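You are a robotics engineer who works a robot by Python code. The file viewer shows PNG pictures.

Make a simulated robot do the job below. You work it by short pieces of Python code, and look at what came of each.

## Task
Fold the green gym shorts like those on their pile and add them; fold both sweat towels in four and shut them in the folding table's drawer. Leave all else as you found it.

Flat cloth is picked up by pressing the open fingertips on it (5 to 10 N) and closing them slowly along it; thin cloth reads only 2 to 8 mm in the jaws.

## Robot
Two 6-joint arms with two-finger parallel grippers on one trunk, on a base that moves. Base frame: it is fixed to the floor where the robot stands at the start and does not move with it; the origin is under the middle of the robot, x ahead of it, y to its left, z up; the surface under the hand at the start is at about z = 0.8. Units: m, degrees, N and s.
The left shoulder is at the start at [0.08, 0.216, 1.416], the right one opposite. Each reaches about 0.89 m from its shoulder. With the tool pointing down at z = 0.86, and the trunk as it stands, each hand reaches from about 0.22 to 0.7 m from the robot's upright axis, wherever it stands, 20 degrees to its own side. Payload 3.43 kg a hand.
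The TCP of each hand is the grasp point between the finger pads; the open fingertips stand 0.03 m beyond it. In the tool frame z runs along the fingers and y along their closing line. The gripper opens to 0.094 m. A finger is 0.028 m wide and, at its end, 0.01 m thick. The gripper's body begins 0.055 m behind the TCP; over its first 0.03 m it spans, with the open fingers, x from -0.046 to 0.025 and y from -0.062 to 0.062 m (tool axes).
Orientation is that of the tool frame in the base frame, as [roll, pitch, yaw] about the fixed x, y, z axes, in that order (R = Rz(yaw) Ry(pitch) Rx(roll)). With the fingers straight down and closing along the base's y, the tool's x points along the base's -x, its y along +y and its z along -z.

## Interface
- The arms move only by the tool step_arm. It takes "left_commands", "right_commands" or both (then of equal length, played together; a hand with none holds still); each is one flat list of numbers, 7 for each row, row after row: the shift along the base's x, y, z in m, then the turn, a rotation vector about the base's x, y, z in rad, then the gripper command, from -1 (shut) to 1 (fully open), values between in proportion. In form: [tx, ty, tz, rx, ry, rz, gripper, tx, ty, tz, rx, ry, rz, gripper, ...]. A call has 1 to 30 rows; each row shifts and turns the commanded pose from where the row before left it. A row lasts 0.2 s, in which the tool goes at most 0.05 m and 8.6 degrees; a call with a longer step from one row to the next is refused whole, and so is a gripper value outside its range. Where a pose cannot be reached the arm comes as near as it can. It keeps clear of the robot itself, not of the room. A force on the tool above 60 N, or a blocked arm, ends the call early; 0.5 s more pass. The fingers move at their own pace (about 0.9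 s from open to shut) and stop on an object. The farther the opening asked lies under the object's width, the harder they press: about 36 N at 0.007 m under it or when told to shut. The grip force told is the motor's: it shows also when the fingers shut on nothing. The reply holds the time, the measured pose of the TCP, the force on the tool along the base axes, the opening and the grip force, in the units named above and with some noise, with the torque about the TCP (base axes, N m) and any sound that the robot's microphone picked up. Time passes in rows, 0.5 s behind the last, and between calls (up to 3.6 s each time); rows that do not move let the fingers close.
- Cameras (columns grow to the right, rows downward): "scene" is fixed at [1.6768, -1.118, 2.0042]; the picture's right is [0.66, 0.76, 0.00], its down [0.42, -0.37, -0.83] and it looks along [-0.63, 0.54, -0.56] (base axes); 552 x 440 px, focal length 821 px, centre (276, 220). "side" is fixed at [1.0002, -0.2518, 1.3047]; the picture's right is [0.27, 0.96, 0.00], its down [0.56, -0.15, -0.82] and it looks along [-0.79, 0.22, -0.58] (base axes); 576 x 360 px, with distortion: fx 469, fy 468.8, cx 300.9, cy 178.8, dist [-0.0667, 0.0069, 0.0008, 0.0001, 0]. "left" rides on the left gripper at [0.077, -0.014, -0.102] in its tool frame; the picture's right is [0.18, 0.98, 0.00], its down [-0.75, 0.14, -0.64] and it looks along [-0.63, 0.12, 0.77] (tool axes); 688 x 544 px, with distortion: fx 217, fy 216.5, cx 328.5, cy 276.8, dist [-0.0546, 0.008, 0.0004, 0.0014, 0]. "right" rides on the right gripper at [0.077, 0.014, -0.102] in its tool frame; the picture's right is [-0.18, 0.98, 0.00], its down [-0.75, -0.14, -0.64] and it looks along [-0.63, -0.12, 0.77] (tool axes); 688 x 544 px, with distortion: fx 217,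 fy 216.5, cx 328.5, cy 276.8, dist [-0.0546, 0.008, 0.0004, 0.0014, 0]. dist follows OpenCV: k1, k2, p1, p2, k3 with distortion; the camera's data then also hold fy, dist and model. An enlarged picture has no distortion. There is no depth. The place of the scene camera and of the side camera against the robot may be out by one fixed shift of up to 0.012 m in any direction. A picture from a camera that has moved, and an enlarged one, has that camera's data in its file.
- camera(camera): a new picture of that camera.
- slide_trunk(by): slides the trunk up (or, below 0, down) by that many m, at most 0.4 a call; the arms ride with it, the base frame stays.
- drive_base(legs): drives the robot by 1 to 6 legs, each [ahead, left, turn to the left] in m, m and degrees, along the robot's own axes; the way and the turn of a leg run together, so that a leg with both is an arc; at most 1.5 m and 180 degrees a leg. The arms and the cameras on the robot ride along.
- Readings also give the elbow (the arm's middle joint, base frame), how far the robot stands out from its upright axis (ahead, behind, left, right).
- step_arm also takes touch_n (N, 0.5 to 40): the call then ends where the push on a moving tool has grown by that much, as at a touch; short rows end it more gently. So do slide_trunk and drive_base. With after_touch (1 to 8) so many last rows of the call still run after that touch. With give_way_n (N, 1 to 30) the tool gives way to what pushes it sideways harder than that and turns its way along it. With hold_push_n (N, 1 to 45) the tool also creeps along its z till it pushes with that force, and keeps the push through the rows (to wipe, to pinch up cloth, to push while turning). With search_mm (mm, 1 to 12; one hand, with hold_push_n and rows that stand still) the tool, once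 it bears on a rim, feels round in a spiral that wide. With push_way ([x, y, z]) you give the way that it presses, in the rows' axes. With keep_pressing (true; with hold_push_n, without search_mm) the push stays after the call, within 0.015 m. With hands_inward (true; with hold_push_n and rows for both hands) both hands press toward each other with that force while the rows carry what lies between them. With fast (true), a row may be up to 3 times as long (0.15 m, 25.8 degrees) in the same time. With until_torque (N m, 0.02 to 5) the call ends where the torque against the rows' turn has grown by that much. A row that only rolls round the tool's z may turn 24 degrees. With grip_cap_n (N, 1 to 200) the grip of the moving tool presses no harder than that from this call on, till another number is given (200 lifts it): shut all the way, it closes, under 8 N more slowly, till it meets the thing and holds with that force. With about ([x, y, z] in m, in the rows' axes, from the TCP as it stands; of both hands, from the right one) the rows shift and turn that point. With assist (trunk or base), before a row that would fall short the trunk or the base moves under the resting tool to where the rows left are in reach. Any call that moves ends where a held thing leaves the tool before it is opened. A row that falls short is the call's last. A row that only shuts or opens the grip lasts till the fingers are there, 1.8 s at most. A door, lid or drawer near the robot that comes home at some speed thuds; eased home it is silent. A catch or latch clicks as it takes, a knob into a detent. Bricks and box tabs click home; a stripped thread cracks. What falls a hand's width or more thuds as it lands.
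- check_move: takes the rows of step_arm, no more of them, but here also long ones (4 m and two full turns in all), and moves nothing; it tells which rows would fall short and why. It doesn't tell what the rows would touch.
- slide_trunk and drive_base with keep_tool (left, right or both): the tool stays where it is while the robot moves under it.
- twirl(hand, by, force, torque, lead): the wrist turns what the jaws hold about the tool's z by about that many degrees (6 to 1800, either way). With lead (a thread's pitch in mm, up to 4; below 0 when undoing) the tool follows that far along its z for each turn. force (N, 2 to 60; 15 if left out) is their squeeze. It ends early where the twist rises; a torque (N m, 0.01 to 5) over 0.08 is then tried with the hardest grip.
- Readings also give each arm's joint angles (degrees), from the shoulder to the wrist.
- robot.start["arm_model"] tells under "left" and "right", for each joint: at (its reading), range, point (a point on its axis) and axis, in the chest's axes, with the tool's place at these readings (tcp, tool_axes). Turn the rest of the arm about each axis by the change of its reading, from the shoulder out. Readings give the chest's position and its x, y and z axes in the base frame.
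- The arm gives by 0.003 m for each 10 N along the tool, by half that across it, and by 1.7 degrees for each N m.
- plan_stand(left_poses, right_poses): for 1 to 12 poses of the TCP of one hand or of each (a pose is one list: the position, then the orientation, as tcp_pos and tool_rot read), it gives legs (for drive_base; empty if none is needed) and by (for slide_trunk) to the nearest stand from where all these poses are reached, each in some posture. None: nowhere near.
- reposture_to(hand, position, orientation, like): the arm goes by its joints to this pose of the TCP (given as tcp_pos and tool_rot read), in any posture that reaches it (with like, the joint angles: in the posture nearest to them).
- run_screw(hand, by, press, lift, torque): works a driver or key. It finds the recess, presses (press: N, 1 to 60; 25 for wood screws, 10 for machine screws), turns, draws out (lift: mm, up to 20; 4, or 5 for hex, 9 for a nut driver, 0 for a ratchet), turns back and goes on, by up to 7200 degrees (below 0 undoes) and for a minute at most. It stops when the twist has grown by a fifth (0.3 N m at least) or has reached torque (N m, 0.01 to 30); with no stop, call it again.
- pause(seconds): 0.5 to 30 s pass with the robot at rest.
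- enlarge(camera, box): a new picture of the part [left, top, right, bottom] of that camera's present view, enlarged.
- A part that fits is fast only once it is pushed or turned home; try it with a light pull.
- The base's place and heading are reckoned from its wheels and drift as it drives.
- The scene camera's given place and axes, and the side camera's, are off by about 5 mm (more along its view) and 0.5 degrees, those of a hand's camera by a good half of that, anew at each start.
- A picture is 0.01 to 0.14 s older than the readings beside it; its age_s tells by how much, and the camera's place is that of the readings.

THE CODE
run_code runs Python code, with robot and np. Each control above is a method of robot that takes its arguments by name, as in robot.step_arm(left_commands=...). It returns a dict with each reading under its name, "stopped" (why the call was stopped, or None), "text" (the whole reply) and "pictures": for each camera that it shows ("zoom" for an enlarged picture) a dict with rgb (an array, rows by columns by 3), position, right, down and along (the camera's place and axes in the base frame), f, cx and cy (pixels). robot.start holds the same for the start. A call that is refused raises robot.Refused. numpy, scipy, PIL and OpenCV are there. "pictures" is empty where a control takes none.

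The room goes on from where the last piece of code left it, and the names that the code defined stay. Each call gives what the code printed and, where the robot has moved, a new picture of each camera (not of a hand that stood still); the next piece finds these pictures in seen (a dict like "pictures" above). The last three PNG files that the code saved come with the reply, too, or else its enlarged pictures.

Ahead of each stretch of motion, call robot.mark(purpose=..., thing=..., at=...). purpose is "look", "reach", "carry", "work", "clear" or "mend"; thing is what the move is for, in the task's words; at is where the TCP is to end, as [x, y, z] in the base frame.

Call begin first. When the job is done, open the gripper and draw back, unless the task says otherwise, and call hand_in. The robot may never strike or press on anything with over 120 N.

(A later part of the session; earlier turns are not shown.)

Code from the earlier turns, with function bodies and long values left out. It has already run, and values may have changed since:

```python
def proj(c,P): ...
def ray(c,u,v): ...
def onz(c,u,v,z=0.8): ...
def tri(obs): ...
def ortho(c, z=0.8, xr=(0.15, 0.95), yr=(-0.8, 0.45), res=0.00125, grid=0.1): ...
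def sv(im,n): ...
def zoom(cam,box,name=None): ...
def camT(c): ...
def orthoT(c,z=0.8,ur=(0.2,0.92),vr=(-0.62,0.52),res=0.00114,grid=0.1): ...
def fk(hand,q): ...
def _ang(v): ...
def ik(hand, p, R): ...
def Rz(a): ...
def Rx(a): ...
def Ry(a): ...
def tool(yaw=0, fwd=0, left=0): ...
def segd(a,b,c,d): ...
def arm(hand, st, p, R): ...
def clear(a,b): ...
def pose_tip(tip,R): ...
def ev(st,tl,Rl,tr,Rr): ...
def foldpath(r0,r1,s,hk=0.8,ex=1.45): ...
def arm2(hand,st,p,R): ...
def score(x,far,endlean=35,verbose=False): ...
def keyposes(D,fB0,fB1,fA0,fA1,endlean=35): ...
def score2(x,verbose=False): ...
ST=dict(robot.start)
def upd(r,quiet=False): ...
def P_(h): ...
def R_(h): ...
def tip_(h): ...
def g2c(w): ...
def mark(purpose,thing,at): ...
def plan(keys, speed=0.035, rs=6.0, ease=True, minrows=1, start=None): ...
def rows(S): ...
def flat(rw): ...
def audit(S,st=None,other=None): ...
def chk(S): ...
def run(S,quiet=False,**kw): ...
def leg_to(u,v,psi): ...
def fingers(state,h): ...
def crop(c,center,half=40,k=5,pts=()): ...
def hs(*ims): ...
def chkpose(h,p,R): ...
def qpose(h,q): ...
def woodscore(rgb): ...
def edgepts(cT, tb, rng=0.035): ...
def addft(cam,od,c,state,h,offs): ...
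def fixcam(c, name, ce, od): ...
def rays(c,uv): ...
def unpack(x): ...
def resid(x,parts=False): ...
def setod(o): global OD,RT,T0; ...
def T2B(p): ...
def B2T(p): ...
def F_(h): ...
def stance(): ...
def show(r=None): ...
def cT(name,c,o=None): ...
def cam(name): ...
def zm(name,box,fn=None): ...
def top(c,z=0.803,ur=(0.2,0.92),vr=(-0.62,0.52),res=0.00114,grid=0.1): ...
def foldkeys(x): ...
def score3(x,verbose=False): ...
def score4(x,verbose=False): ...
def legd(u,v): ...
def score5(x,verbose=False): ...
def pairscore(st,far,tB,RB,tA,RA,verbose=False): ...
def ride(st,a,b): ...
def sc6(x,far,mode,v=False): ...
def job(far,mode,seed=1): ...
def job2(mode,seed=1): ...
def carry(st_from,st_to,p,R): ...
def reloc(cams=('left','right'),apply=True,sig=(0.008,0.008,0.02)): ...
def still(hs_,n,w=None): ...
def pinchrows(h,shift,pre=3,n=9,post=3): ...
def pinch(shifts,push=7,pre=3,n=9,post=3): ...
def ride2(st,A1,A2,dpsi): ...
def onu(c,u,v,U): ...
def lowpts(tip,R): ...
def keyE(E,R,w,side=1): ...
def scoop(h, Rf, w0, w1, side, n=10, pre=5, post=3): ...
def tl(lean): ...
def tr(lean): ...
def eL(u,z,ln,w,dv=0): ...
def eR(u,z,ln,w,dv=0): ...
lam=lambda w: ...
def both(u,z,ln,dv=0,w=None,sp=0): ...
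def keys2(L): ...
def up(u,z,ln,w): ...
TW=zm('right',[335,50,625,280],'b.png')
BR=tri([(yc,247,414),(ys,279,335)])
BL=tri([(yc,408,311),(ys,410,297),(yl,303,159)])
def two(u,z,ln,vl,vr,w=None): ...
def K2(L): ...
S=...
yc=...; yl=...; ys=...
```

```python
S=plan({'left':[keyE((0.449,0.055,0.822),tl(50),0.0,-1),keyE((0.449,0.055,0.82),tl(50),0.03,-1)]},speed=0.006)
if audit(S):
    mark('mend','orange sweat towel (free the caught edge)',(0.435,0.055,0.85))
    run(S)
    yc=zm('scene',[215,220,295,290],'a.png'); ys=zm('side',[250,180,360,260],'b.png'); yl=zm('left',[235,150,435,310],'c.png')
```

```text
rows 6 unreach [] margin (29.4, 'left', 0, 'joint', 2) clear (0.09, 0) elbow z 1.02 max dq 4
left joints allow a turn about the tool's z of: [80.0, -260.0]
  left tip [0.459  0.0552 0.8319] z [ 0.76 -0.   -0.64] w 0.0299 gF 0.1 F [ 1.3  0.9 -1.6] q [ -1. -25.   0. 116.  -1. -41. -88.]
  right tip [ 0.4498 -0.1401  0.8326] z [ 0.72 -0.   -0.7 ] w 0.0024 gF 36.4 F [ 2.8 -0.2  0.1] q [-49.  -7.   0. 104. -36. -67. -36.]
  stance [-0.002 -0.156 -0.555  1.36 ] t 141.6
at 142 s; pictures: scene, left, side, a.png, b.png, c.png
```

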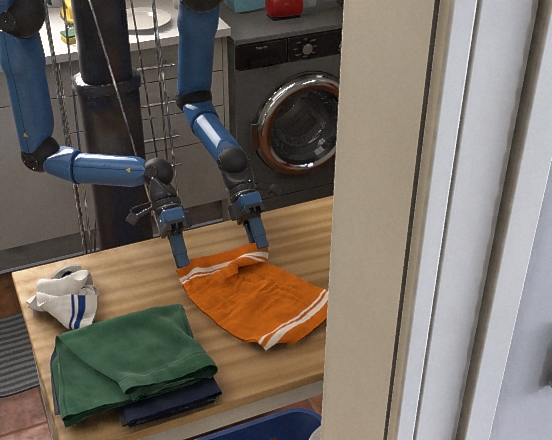

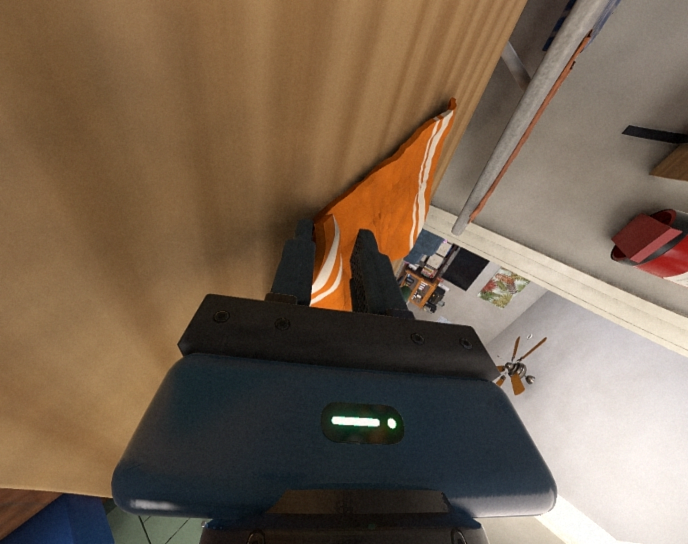

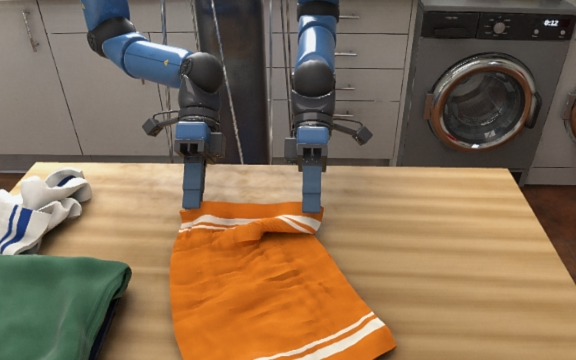

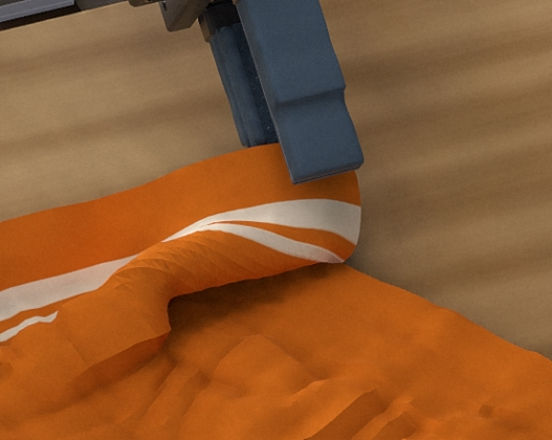

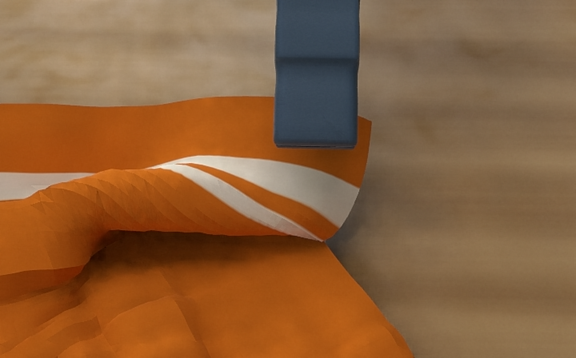

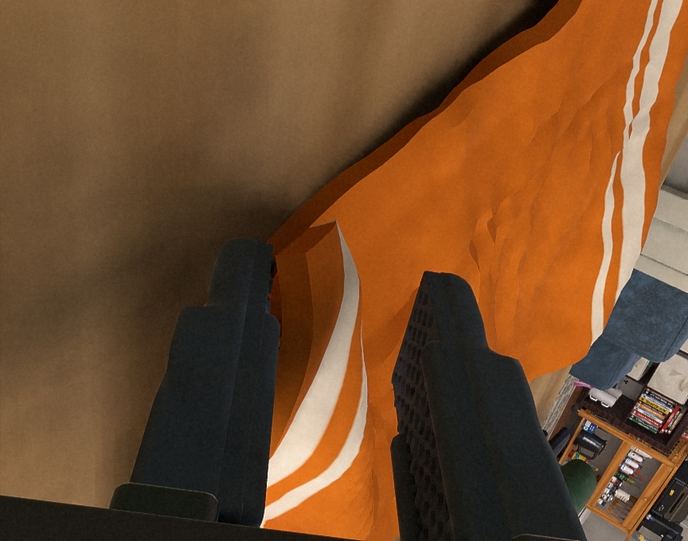

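```python
print('corner',tri([(ys,371,122),(yc,358,170),(yl,328,345)]))
print('stripe at edge',tri([(ys,359,187),(yc,361,206),(yl,357,290)]))
print('curl',tri([(ys,325,240),(yc,343,262),(yl,335,222)]))
print('edge by finger',[onz(yl,272,243,z).round(3) for z in(0.803,0.81,0.82)])
im=yl['rgb'].copy()
for P in [tip_('left')-0.015*R_('left')[:,1]+0.014*R_('left')[:,0],tri([(ys,371,122),(yc,358,170)])[0]]:
    q=proj(yl,P); print(P.round(3),q)
y2=zm('left',[285,200,355,270],'a.png')
```

```text
corner (array([0.44842588, 0.0718094 , 0.8400161 ]), [0.005988323258352538, 0.009566030517628003, 0.011083315547930125])
stripe at edge (array([0.46873085, 0.06843467, 0.83115881]), [0.004440516209178713, 0.003208061679544252, 0.006947011135665249])
curl (array([0.48035609, 0.06190607, 0.81321578]), [0.001973973812854905, 0.00331672290036605, 0.004315304526621352])
edge by finger [array([0.472, 0.058, 0.803]), array([0.463, 0.064, 0.81 ]), array([0.451, 0.071, 0.82 ])]
[0.449 0.069 0.82 ] [266.03464272 254.61466796]
[0.448 0.077 0.836] [326.05838184 251.96443717]
at 142 s; pictures: a.png
```

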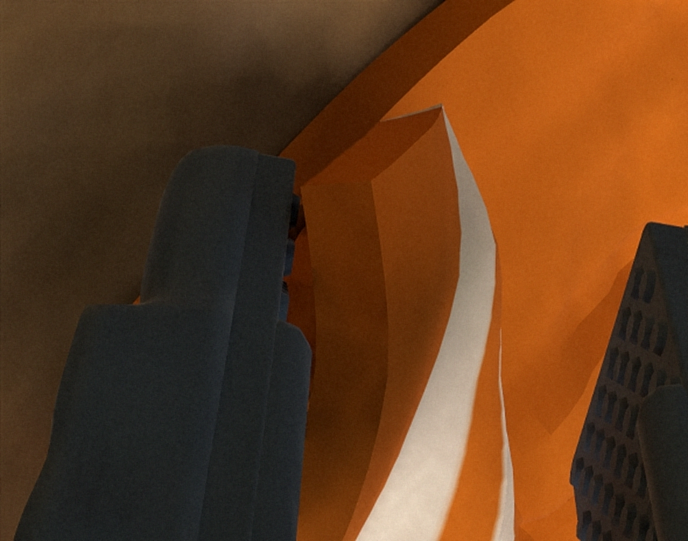

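```python
S=plan({'left':[keyE((0.452,0.059,0.8245),tl(50),0.03,-1),keyE((0.461,0.059,0.8255),tl(50),0.027,-1),keyE((0.461,0.059,0.8255),tl(50),0.0,-1),(None,None,0.0)]},speed=0.004,ease=False)
mark('mend','orange sweat towel (grip the corner alone)',(0.44,0.059,0.845))
run(S,quiet=True); upd(robot.step_arm(**still(('left',),1,0.0)))
yl=zm('left',[250,150,430,310],'c.png')
if ST['left_gripper_width']>0.0015:
    S=plan(K2([(0.475,0.87,48,0.06,-0.14),(0.53,0.96,50,0.061,-0.14)]),speed=0.025)
    if audit(S):
        mark('work','orange sweat towel (spread it out)',(0.51,0.06,0.98))
        run(S)
```

```text
left joints allow a turn about the tool's z of: [80.0, -260.0]
  left tip [0.4607 0.0592 0.8255] z [ 0.76  0.   -0.64] w 0.0029 gF 36.7 F [ 1.2  0.6 -1.5] q [  0. -25.   0. 114.  -1. -40. -89.]
  right tip [ 0.4498 -0.1401  0.8326] z [ 0.72 -0.   -0.7 ] w 0.0024 gF 36.0 F [ 2.6 -0.2  0.3] q [-49.  -7.   0. 104. -36. -67. -36.]
  stance [-0.002 -0.156 -0.555  1.36 ] t 143.9
rows 8 unreach [] margin (5.8, 'right', 0, 'joint', 0) clear (0.094, 0) elbow z 1.0 max dq 5
left joints allow a turn about the tool's z of: [80.0, -260.0] | right joints allow a turn about the tool's z of: [220.0, -110.0]
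  left tip [0.5299 0.0607 0.9601] z [ 0.76 -0.   -0.65] w 0.0029 gF 36.0 F [ 1.5  2.5 -3.1] q [  1. -10.   0. 128.   1. -68. -90.]
  right tip [ 0.5304 -0.1398  0.96  ] z [ 0.76 -0.   -0.65] w 0.0024 gF 35.8 F [-1.1 -0.9  0.3] q [-41.   4.   0. 114. -30. -77. -54.]
  stance [-0.002 -0.156 -0.555  1.36 ] t 146.1
at 146 s; pictures: scene, right, left, side, c.png
```

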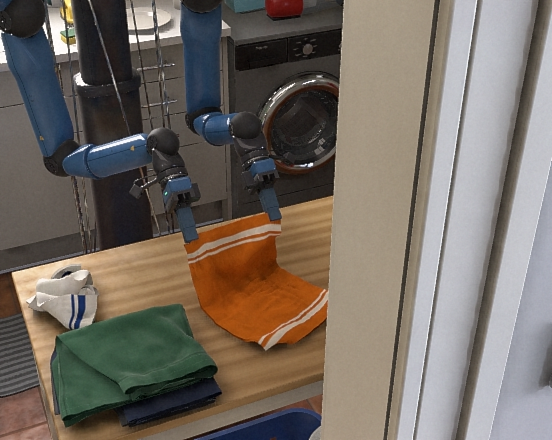

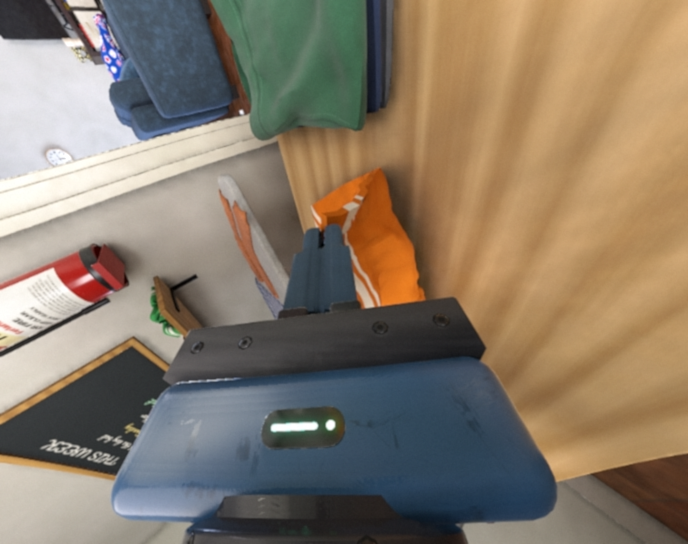

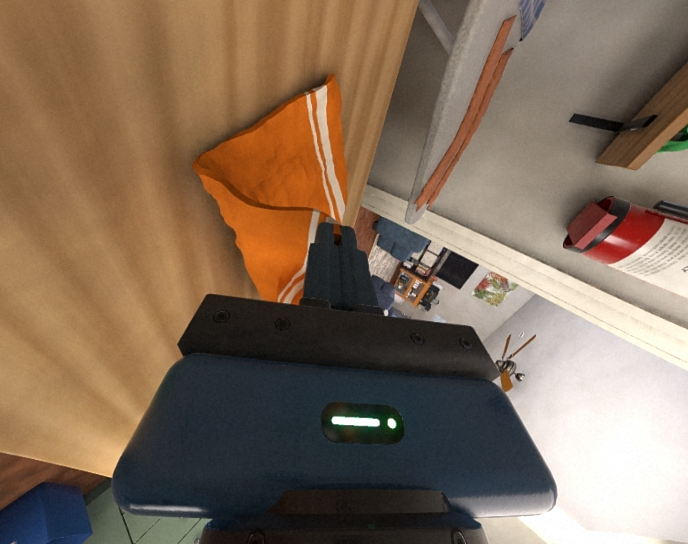

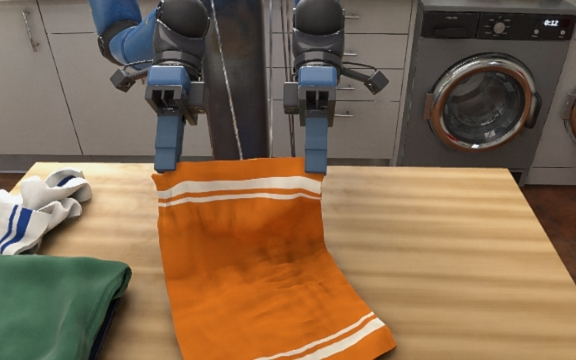

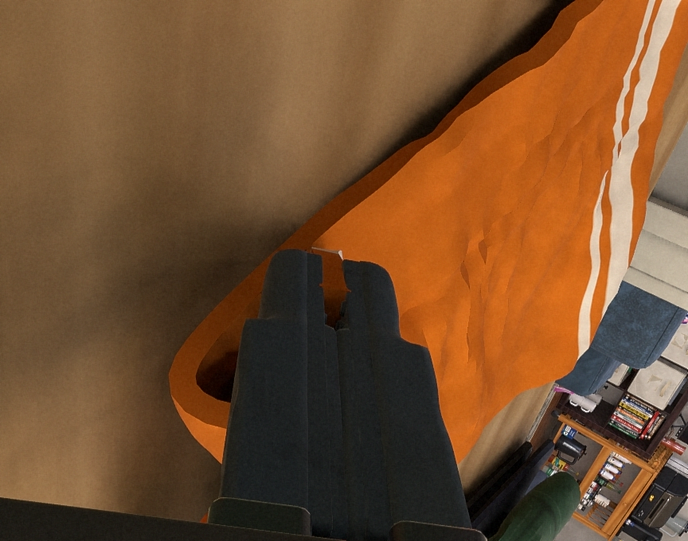

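```python
S=plan(K2([(0.565,1.09,54,0.062,-0.141),(0.555,1.222,60,0.062,-0.141)]),speed=0.028)
if audit(S):
    mark('work','orange sweat towel (spread it out)',(0.33,0.062,1.237))
    run(S,quiet=True)
    upd(robot.drive_base(legs=[leg_to(-0.21,-0.156,stance()[2])]))
```

```text
rows 11 unreach [] margin (0.9, 'left', 11, 'joint', 2) clear (0.097, 0) elbow z 1.0 max dq 4
  left tip [0.346  0.0623 1.2217] z [ 0.87  0.   -0.5 ] w 0.0029 gF 35.8 F [2.6 1.6 0.1] q [   1.   22.    0.  146.    0. -108.  -90.]
  right tip [ 0.3458 -0.1413  1.222 ] z [ 0.87  0.   -0.5 ] w 0.0024 gF 36.1 F [ 0.3 -0.7  0.1] q [ -41.   28.    0.  130.  -35. -102.  -76.]
  stance [-0.207 -0.155 -0.555  1.36 ] t 151.0
at 151 s; pictures: scene, right, left, side
```

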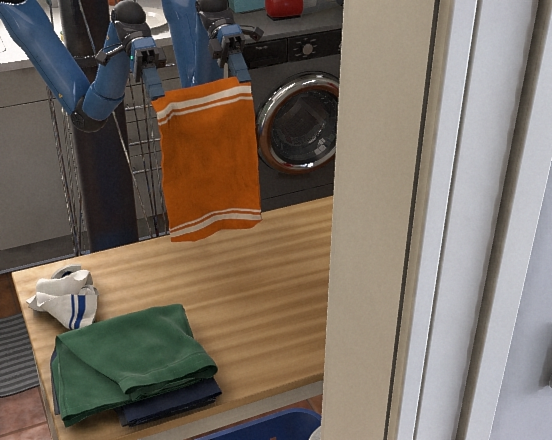

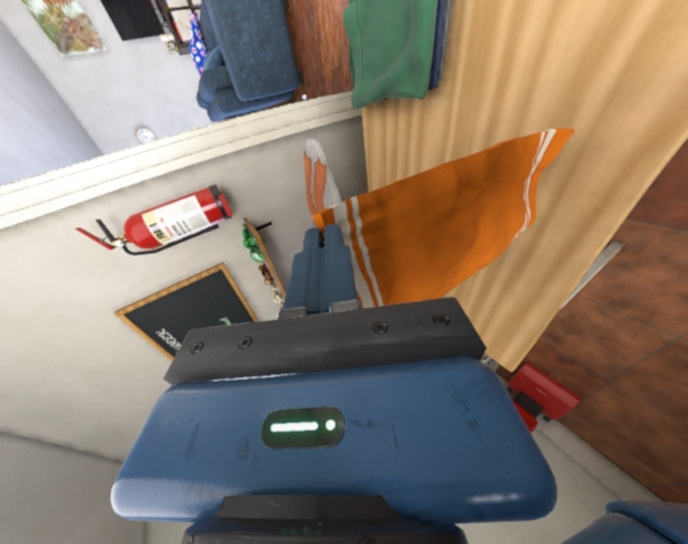

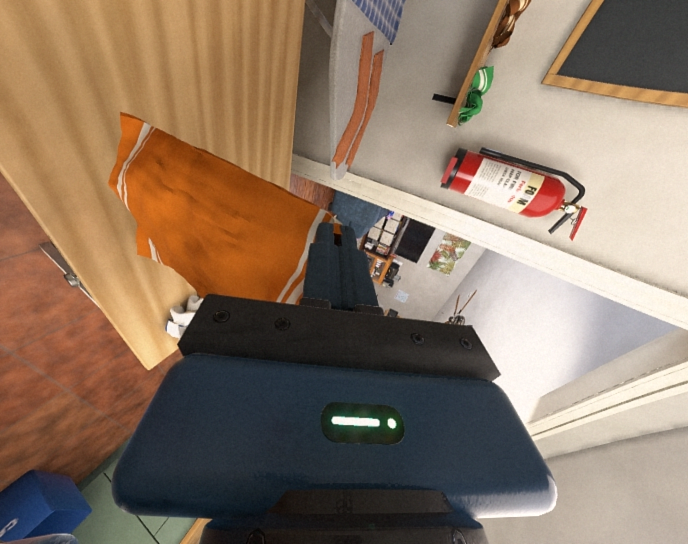

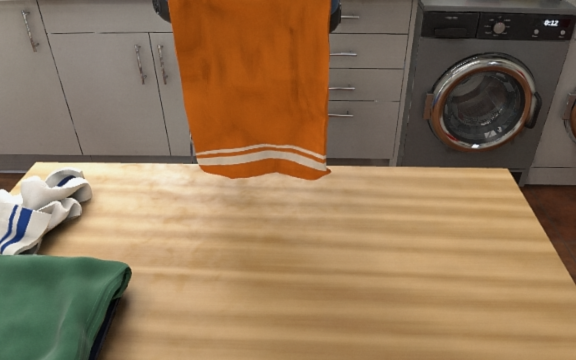

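```python
print(robot.camera(camera='side')['text'][:80])
yc=zm('scene',[135,65,285,255],'a.png'); ys=zm('side',[170,110,360,210],'b.png'); yl=zm('left',[90,90,260,280],'c.png')
```

```text
taken
at 155 s; pictures: a.png, b.png, c.png
```

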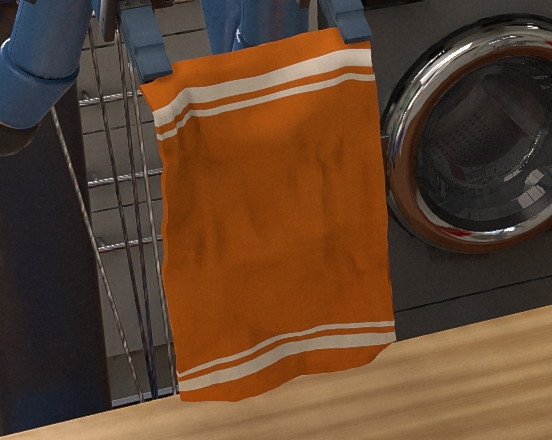

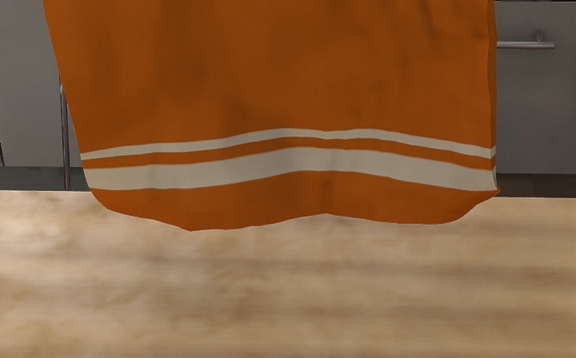

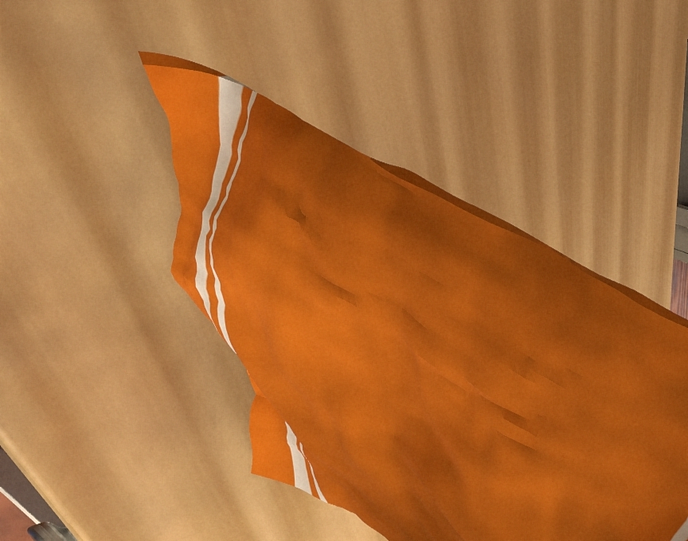

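```python
print(tri([(yc,179,392),(ys,91,188)]),tri([(yc,395,343),(ys,495,190),(yl,218,77)]),tri([(yc,320,373),(ys,328,214)]),sep='\n')
print('top',onu(yc,140,85,0.345),onu(yc,153,112,0.36),onu(yc,371,36,0.34))
```

```text
(array([ 0.3480566 , -0.14038289,  0.86139439]), [0.0017174178211134539, 0.0017174178211134118])
(array([0.38720106, 0.09024247, 0.88787414]), [0.0025667578182740907, 0.002511368505373636, 0.0007380288327883575])
(array([0.38971329, 0.00114707, 0.87345312]), [0.0013963894637401713, 0.001396389463740073])
top [ 0.345      -0.15308336  1.21662549] [ 0.36       -0.14679883  1.19425989] [0.34       0.08308785 1.22195635]
at 155 s; pictures: none, as the robot has not moved
```

```python
S=plan(K2([(0.362,1.175,58,0.062,-0.141),(0.415,1.122,55,0.062,-0.141),(0.495,1.042,50,0.062,-0.141),(0.58,0.955,44,0.062,-0.141)]),speed=0.022)
if audit(S):
    mark('work','orange sweat towel (lay its lower half flat)',(0.56,0.062,0.977))
    run(S)
    reloc(apply=False)
    yl=zm('left',[120,60,420,310],'a.png'); yr=zm('right',[270,60,570,310],'b.png'); yc=zm('scene',[140,190,320,340],'c.png')
```

```text
rows 18 unreach [] margin (0.0, 'left', 0, 'joint', 2) clear (0.099, 18) elbow z 1.02 max dq 7
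at 155 s; pictures: none, as the robot has not moved
```

```python
t=robot.check_move(**{h+'_commands':flat(rows(S[h])) for h in S})['text']; print(t[:120])
if 'short' not in t:
    mark('work','orange sweat towel (lay its lower half flat)',(0.56,0.062,0.977))
    run(S)
    reloc(apply=False)
    yl=zm('left',[120,60,420,310],'a.png'); yr=zm('right',[270,60,570,310],'b.png'); yc=zm('scene',[140,190,320,340],'c.png')
```

```text
every row is in reach
left joints allow a turn about the tool's z of: [80.0, -260.0] | right joints allow a turn about the tool's z of: [230.0, -110.0]
  left tip [0.5814 0.0618 0.954 ] z [ 0.69 -0.   -0.72] w 0.0027 gF 36.5 F [-1.2  0.5 -1.1] q [  1.  33.   0.  72.   0. -61. -90.]
  right tip [ 0.5813 -0.1412  0.9541] z [ 0.7   0.   -0.72] w 0.0024 gF 35.8 F [-0.   1.1 -0.1] q [-23.  43.   0.  54. -19. -57. -63.]
  stance [-0.206 -0.155 -0.555  1.36 ] t 162.9
reloc {'left': {'n': 1, 'f': 12, 'l': 0, 'r': 0}, 'right': {'n': 7, 'f': 7, 'l': 0, 'r': 0}} med res 0.14 shift [-0.0031 -0.0001 -0.2918  0.    ]
at 163 s; pictures: scene, right, left, side, a.png, b.png, c.png
```

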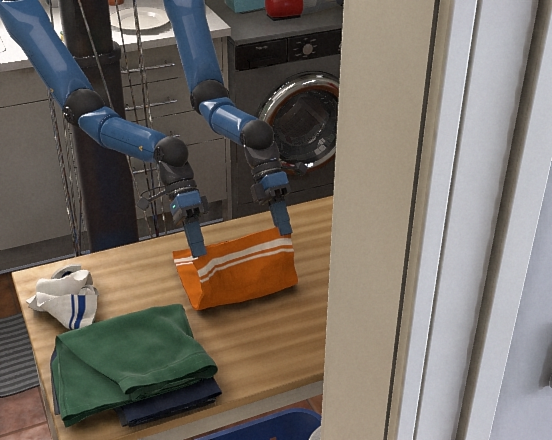

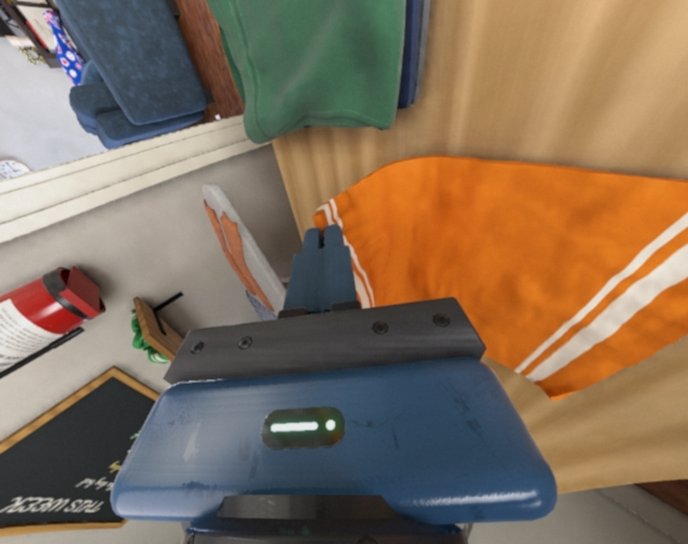

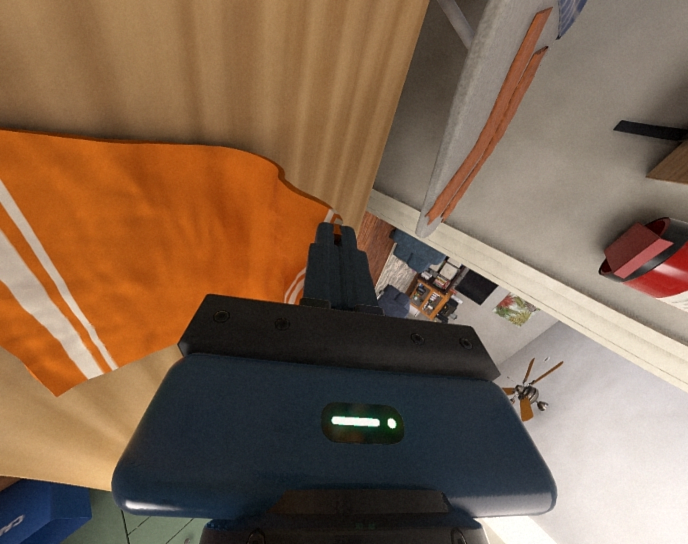

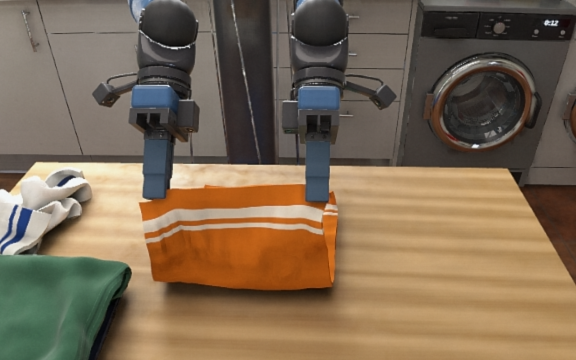

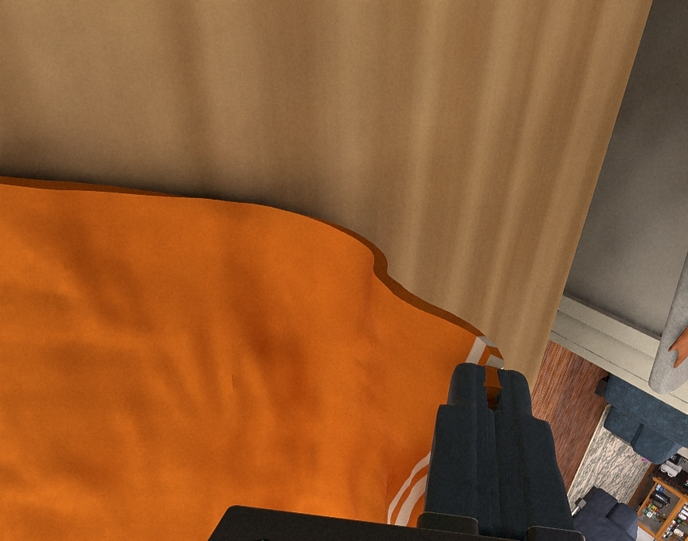

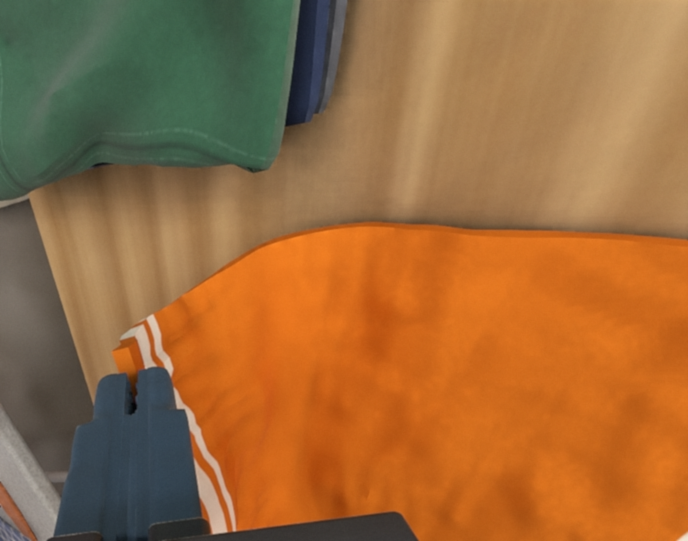

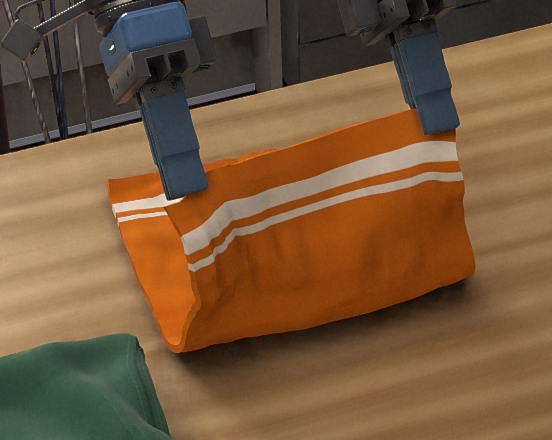

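```python
reloc()
L=cam('left');Rr=cam('right')
cR=tri([(L,55,396),(yc,108,179)]); print(cR,onz(L,55,396,0.806)); cL=onz(Rr,551,398,0.806); print(cL)
sv(hs(top(L,0.805,(0.28,0.66),(-0.2,0.15),0.0008,0.05),top(Rr,0.805,(0.28,0.66),(-0.2,0.15),0.0008,0.05)),'a.png')
```

```text
reloc {'left': {'n': 1, 'f': 11, 'l': 0, 'r': 0}, 'right': {'n': 7, 'f': 7, 'l': 0, 'r': 0}} med res 0.15 shift [-0.0039 -0.0002 -0.3776  0.    ]
(array([ 0.35823273, -0.13560779,  0.81984827]), [0.0009200346573631934, 0.0009200346573633733]) [ 0.3498749  -0.15403986  0.806     ]
[0.37787709 0.11319488 0.806     ]
at 163 s; pictures: a.png
```

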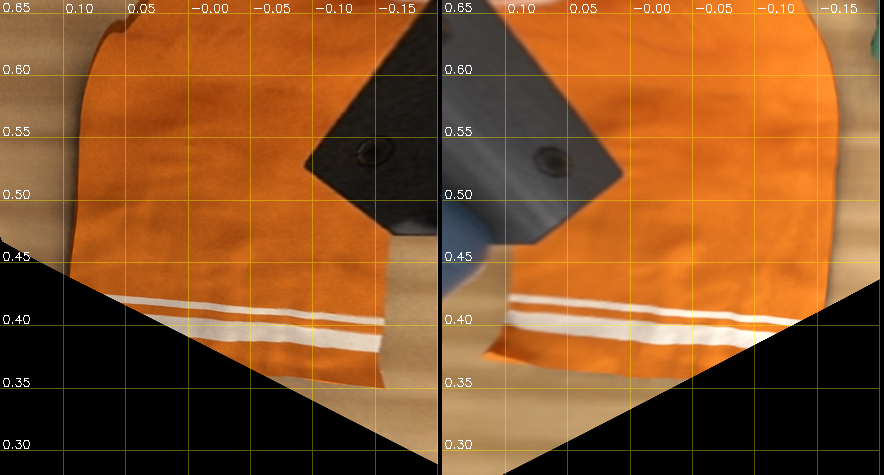

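```python
def K3(L,du=0.012):
    return {'left':[((u+du*f,vl,z),tool(-90-4*f,0,ln)) for u,z,ln,vl,vr,f in L],'right':[((u-du*f,vr,z),tool(90-4*f,0,-ln)) for u,z,ln,vl,vr,f in L]}
S=plan(K3([(0.53,0.96,44,0.062,-0.141,0.3),(0.46,0.92,45,0.07,-0.134,0.7),(0.402,0.862,46,0.075,-0.13,1),(0.372,0.828,47,0.076,-0.129,1)]),speed=0.02)
if audit(S):
    mark('work','orange sweat towel (first fold)',(0.36,0.076,0.848))
    run(S)
    yl=zm('left',[220,110,460,310],'a.png'); yr=zm('right',[190,110,430,310],'b.png'); ys=zm('side',[130,150,390,300],'c.png')
```

```text
rows 15 unreach [] margin (15.7, 'right', 15, 'joint', 0) clear (0.098, 13) elbow z 1.0 max dq 6
left joints allow a turn about the tool's z of: [70.0, -270.0] | right joints allow a turn about the tool's z of: [210.0, -130.0]
  left tip [0.3841 0.0766 0.8284] z [ 0.73 -0.05 -0.68] w 0.0027 gF 35.9 F [ 1.1  0.5 -1.1] q [   6.   -2.    0.   97.    9.  -49. -102.]
  right tip [ 0.3605 -0.1286  0.8283] z [ 0.73 -0.05 -0.68] w 0.0024 gF 36.5 F [1.6 1.1 1.5] q [-39.   9.   0.  84. -35. -60. -39.]
  stance [-0.21  -0.155 -0.933  1.36 ] t 166.3
at 166 s; pictures: scene, right, left, side, a.png, b.png, c.png
```

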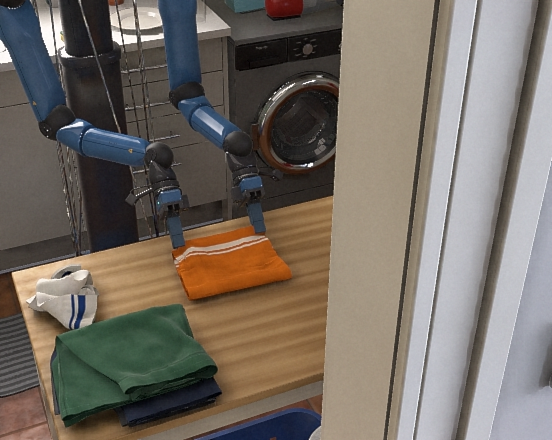

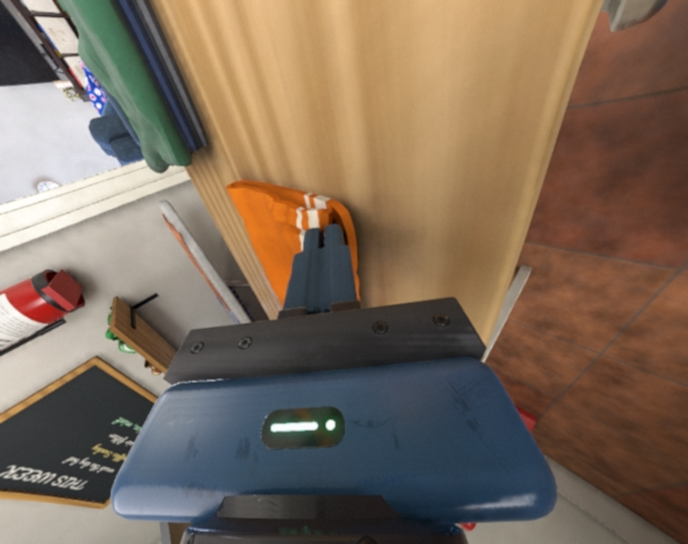

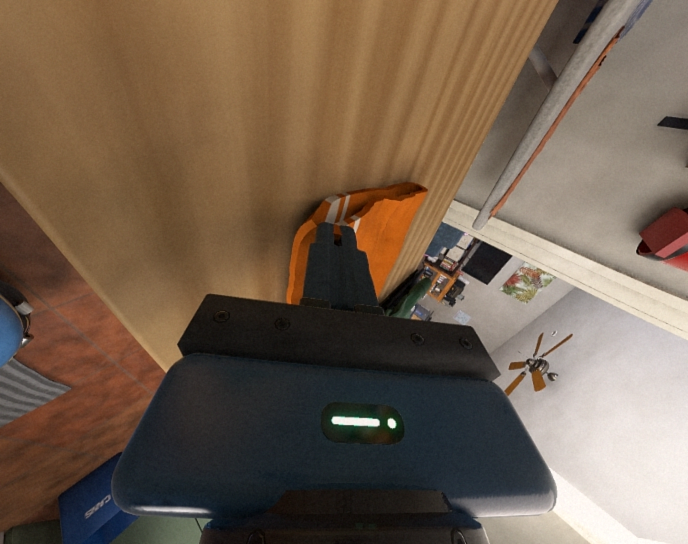

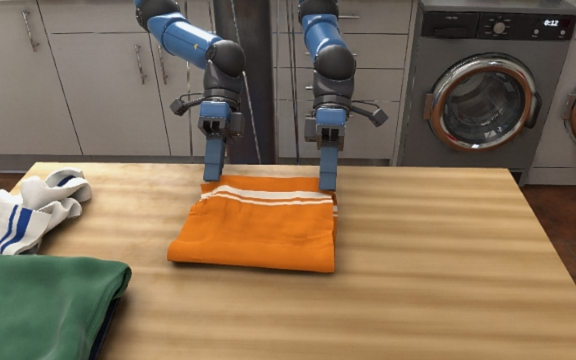

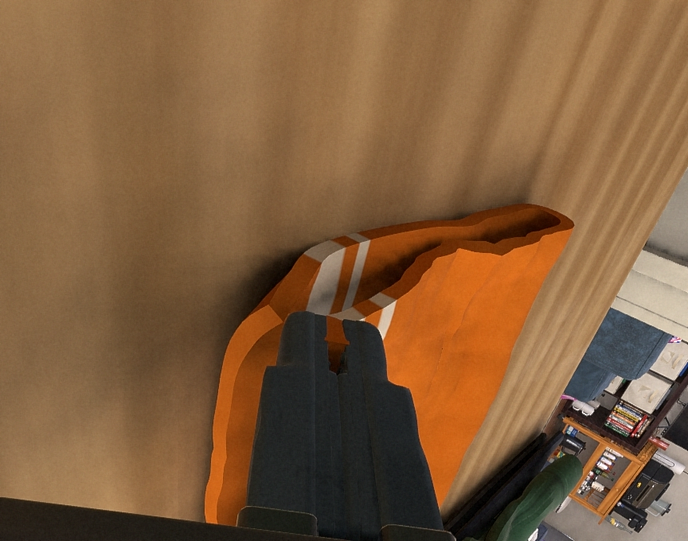

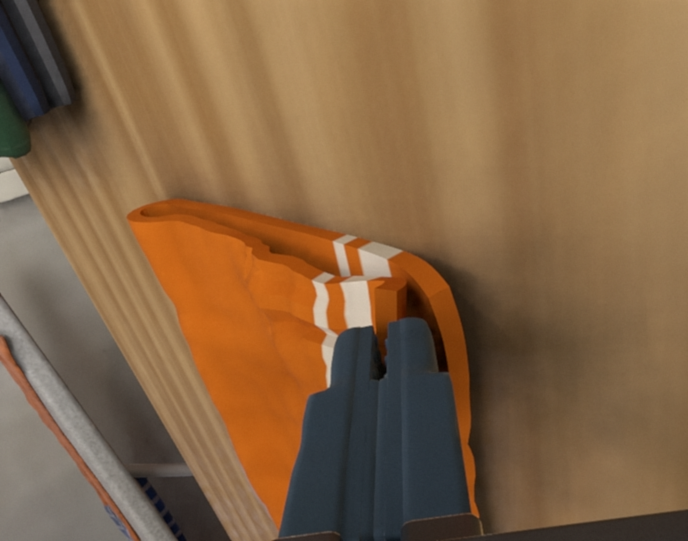

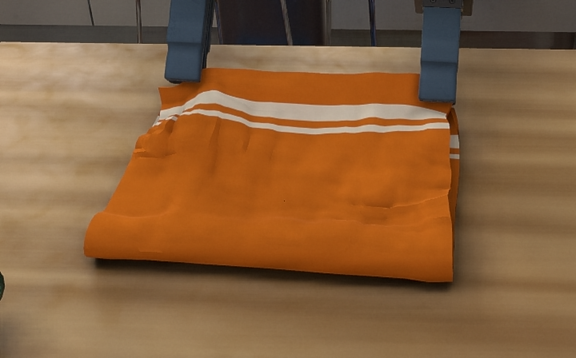

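```python
RL,RR_=R_('left'),R_('right'); tL,tR=tip_('left'),tip_('right')
KL=[keyE(tL+[0,0,-0.001],RL,0.022,-1),keyE(tL+[-0.022,0,0.012],RL,0.03,-1),((0.37,0.03,0.885),tool(-65,10,32),0.045),((0.42,-0.10,0.875),tool(-15,3,17),0.05)]
KR=[keyE(tR+[0,0,-0.001],RR_,0.022,1),keyE(tR+[-0.022,0,0.012],RR_,0.03,1),((0.34,-0.22,0.90),tool(70,10,-35),0.04),((0.33,-0.38,0.93),tool(35,16,-14),0.045)]
S=plan({'left':KL,'right':KR},speed=0.028,rs=7.5)
if audit(S):
    mark('clear','orange sweat towel (let go of the first fold)',(0.42,-0.108,0.903))
    run(S)
    ys=zm('side',[130,150,390,300],'c.png'); L=cam('left'); sv(top(L,0.812,(0.32,0.6),(-0.22,0.13),0.0006,0.02),'a.png')
```

```text
rows 14 unreach [] margin (13.1, 'right', 14, 'joint', 4) clear (0.097, 3) elbow z 1.0 max dq 11
left joints allow a turn about the tool's z of: [170.0, -160.0] | right joints allow a turn about the tool's z of: [210.0, -130.0]
  left tip [ 0.4194 -0.1005  0.8752] z [ 0.13  0.27 -0.95] w 0.0481 gF 0.1 F [ 0.3 -1.  -0.6] q [-22.  36.   0.  62. -18. -97.   5.]
  right tip [ 0.3297 -0.3793  0.9296] z [ 0.35 -0.03 -0.93] w 0.0435 gF 0.0 F [1.3 0.7 0.7] q [  -1.    9.    0.  114.   -2. -102.  -38.]
  stance [-0.21  -0.155 -0.933  1.36 ] t 169.8
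at 170 s; pictures: scene, right, left, side, c.png, a.png
```

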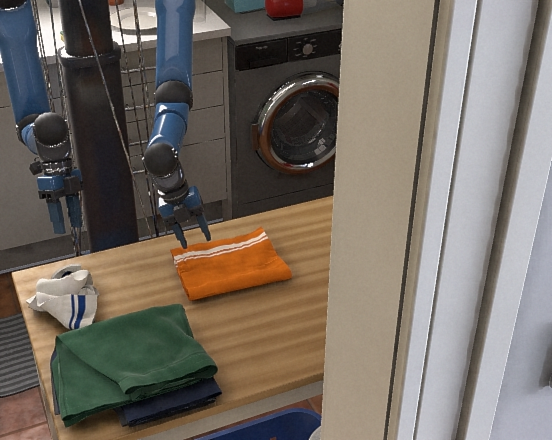

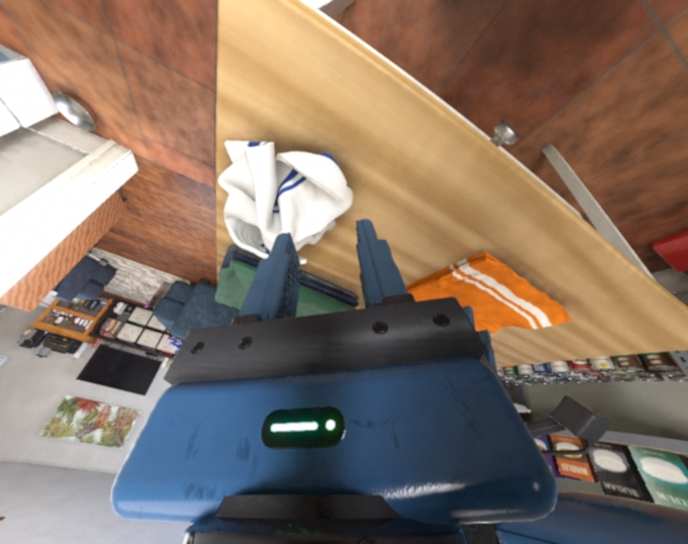

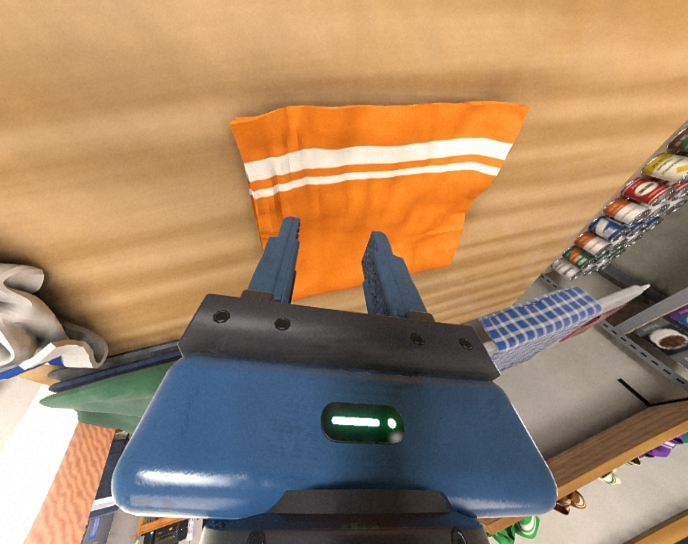

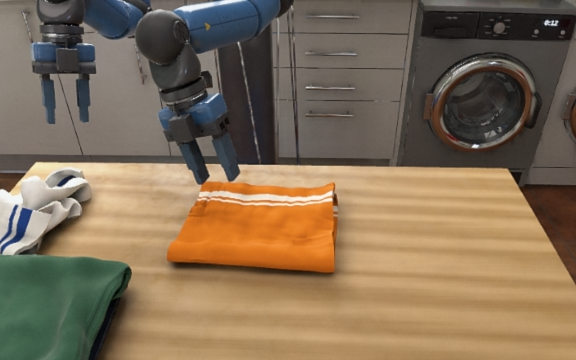

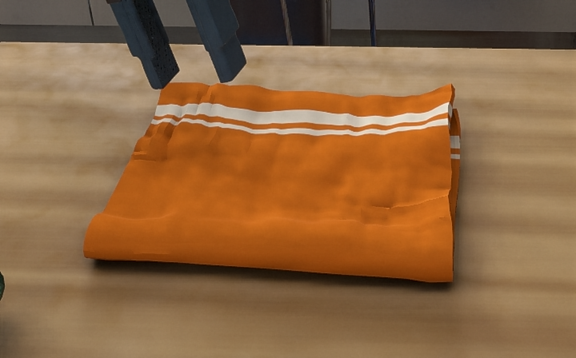

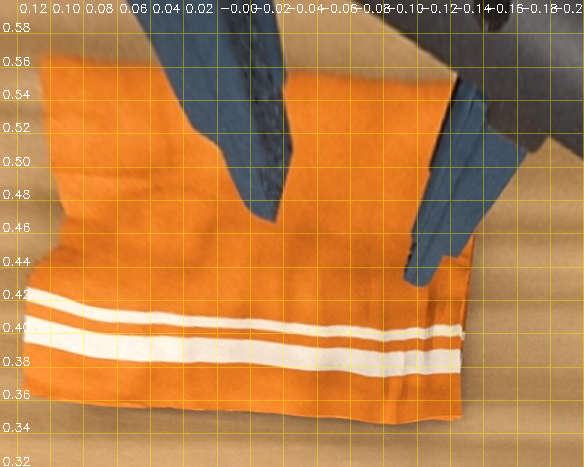

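```python
lam2=lambda w:np.degrees(np.arcsin(0.007/(w+0.008)))
Rg=lambda w:tool(-4,0,lam2(w))
S=plan({'left':[keyE((0.442,-0.156,0.835),tool(-5,1,9),0.05,-1),keyE((0.444,-0.157,0.8045),Rg(0.05),0.05,-1)]},speed=0.016)
if audit(S):
    mark('reach','orange sweat towel (right edge)',(0.445,-0.135,0.837))
    run(S)
    yl=zm('left',[235,150,435,310],'b.png')
    S={'left':scoop('left',Rg,0.05,0.012,1,n=8,pre=4,post=3)}; audit(S)
    mark('work','orange sweat towel (pinch both layers)',(0.447,-0.122,0.835))
    run(S,hold_push_n=6,push_way=[0,0,-1])
    yl=zm('left',[215,100,455,310],'a.png'); ys=zm('side',[130,150,390,300],'c.png')
```

```text
rows 7 unreach [('left', 6), ('left', 7)] margin (17.3, 'left', 0, 'joint', 4) clear (0.13, 1) elbow z 1.09 max dq 8
at 170 s; pictures: none, as the robot has not moved
```

```python
W1=zm('right',[200,120,375,275],'a.png'); W2=zm('side',[0,160,110,270]); W3=zm('scene',[18,258,112,338],'b.png'); W4=zm('left',[0,245,130,395])
sv(hs(W2['rgb'],W4['rgb']),'c.png')
```

```text
at 170 s; pictures: a.png, b.png, c.png
```

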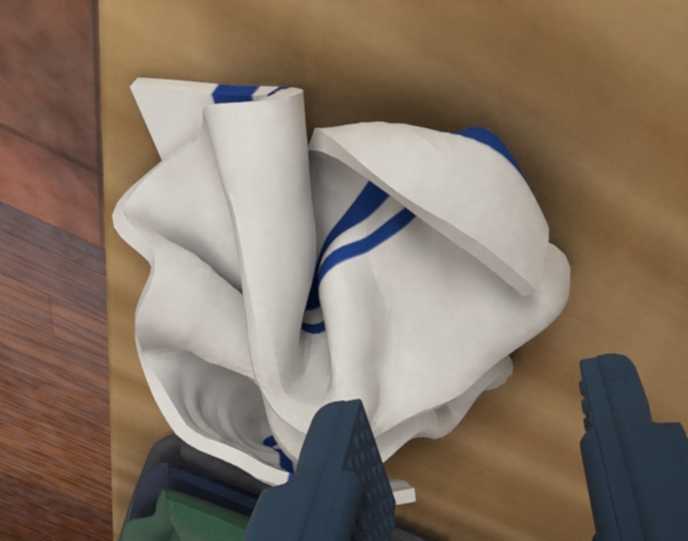

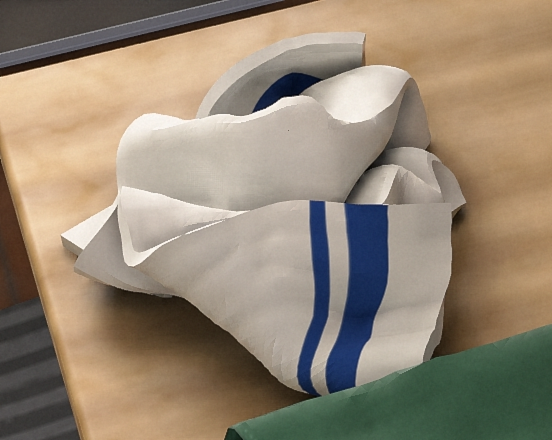

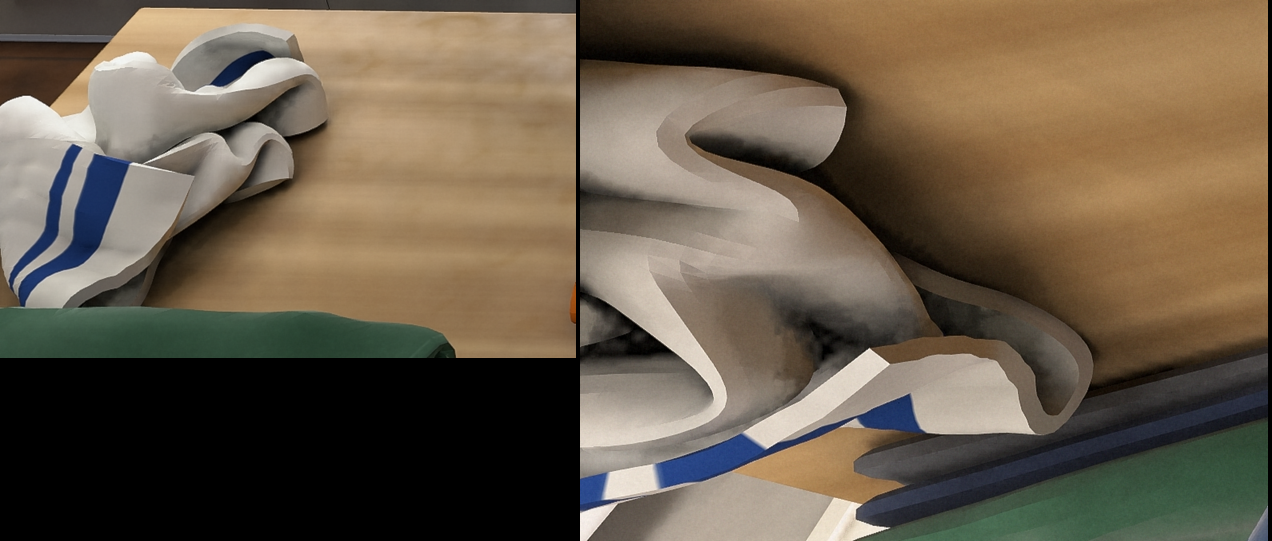

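```python
print('near corner A (left, raised)',tri([(W1,530,293),(W3,364,35),(W2,293,34),(TW,492,488)]))
print('near edge apex',tri([(W1,316,135),(TW,575,285)]))
print('near corner B (right, low)',tri([(W1,133,79),(W3,62,236),(TW,530,50)]))
print('B stripe at long edge',tri([(W1,217,90),(TW,538,148)]), onz(W1,217,90,0.81))
print('B short edge goes under',onz(W1,161,160,0.812),onz(TW,430,110,0.812))
print('far corner C',tri([(W1,413,490),(W3,451,205),(W2,193,176)]))
print('roll end',tri([(W1,290,92),(TW,640,205)]))
print('peak',tri([(W1,114,218),(TW,380,88)]))
```

```text
near corner A (left, raised) (array([ 0.35749717, -0.36099448,  0.84209273]), [0.005709993373530873, 0.005076178852502275, 0.005060049789093768, 0.0053029353760468785])
near edge apex (array([ 0.36009526, -0.44018651,  0.82113248]), [0.0038632920466508953, 0.003863292046650762])
near corner B (right, low) (array([ 0.38845821, -0.50055694,  0.80187254]), [0.005937088842740802, 0.006756992874233461, 0.004015287692892051])
B stripe at long edge (array([ 0.37768915, -0.47794151,  0.7987059 ]), [0.0027200752612347406, 0.002720075261234724]) [ 0.36873697 -0.47703015  0.81      ]
B short edge goes under [ 0.40166024 -0.49192833  0.812     ] [ 0.4164354  -0.49278074  0.812     ]
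far corner C (array([ 0.48096101, -0.35607054,  0.84373936]), [0.006783132565476312, 0.006391469606408634, 0.0020764024955946285])
roll end (array([ 0.35355179, -0.45613756,  0.81495353]), [0.001450432350621449, 0.0014504323506215])
peak (array([ 0.43220692, -0.50351574,  0.81673541]), [0.0022191164753506106, 0.002219116475350434])
at 170 s; pictures: none, as the robot has not moved
```

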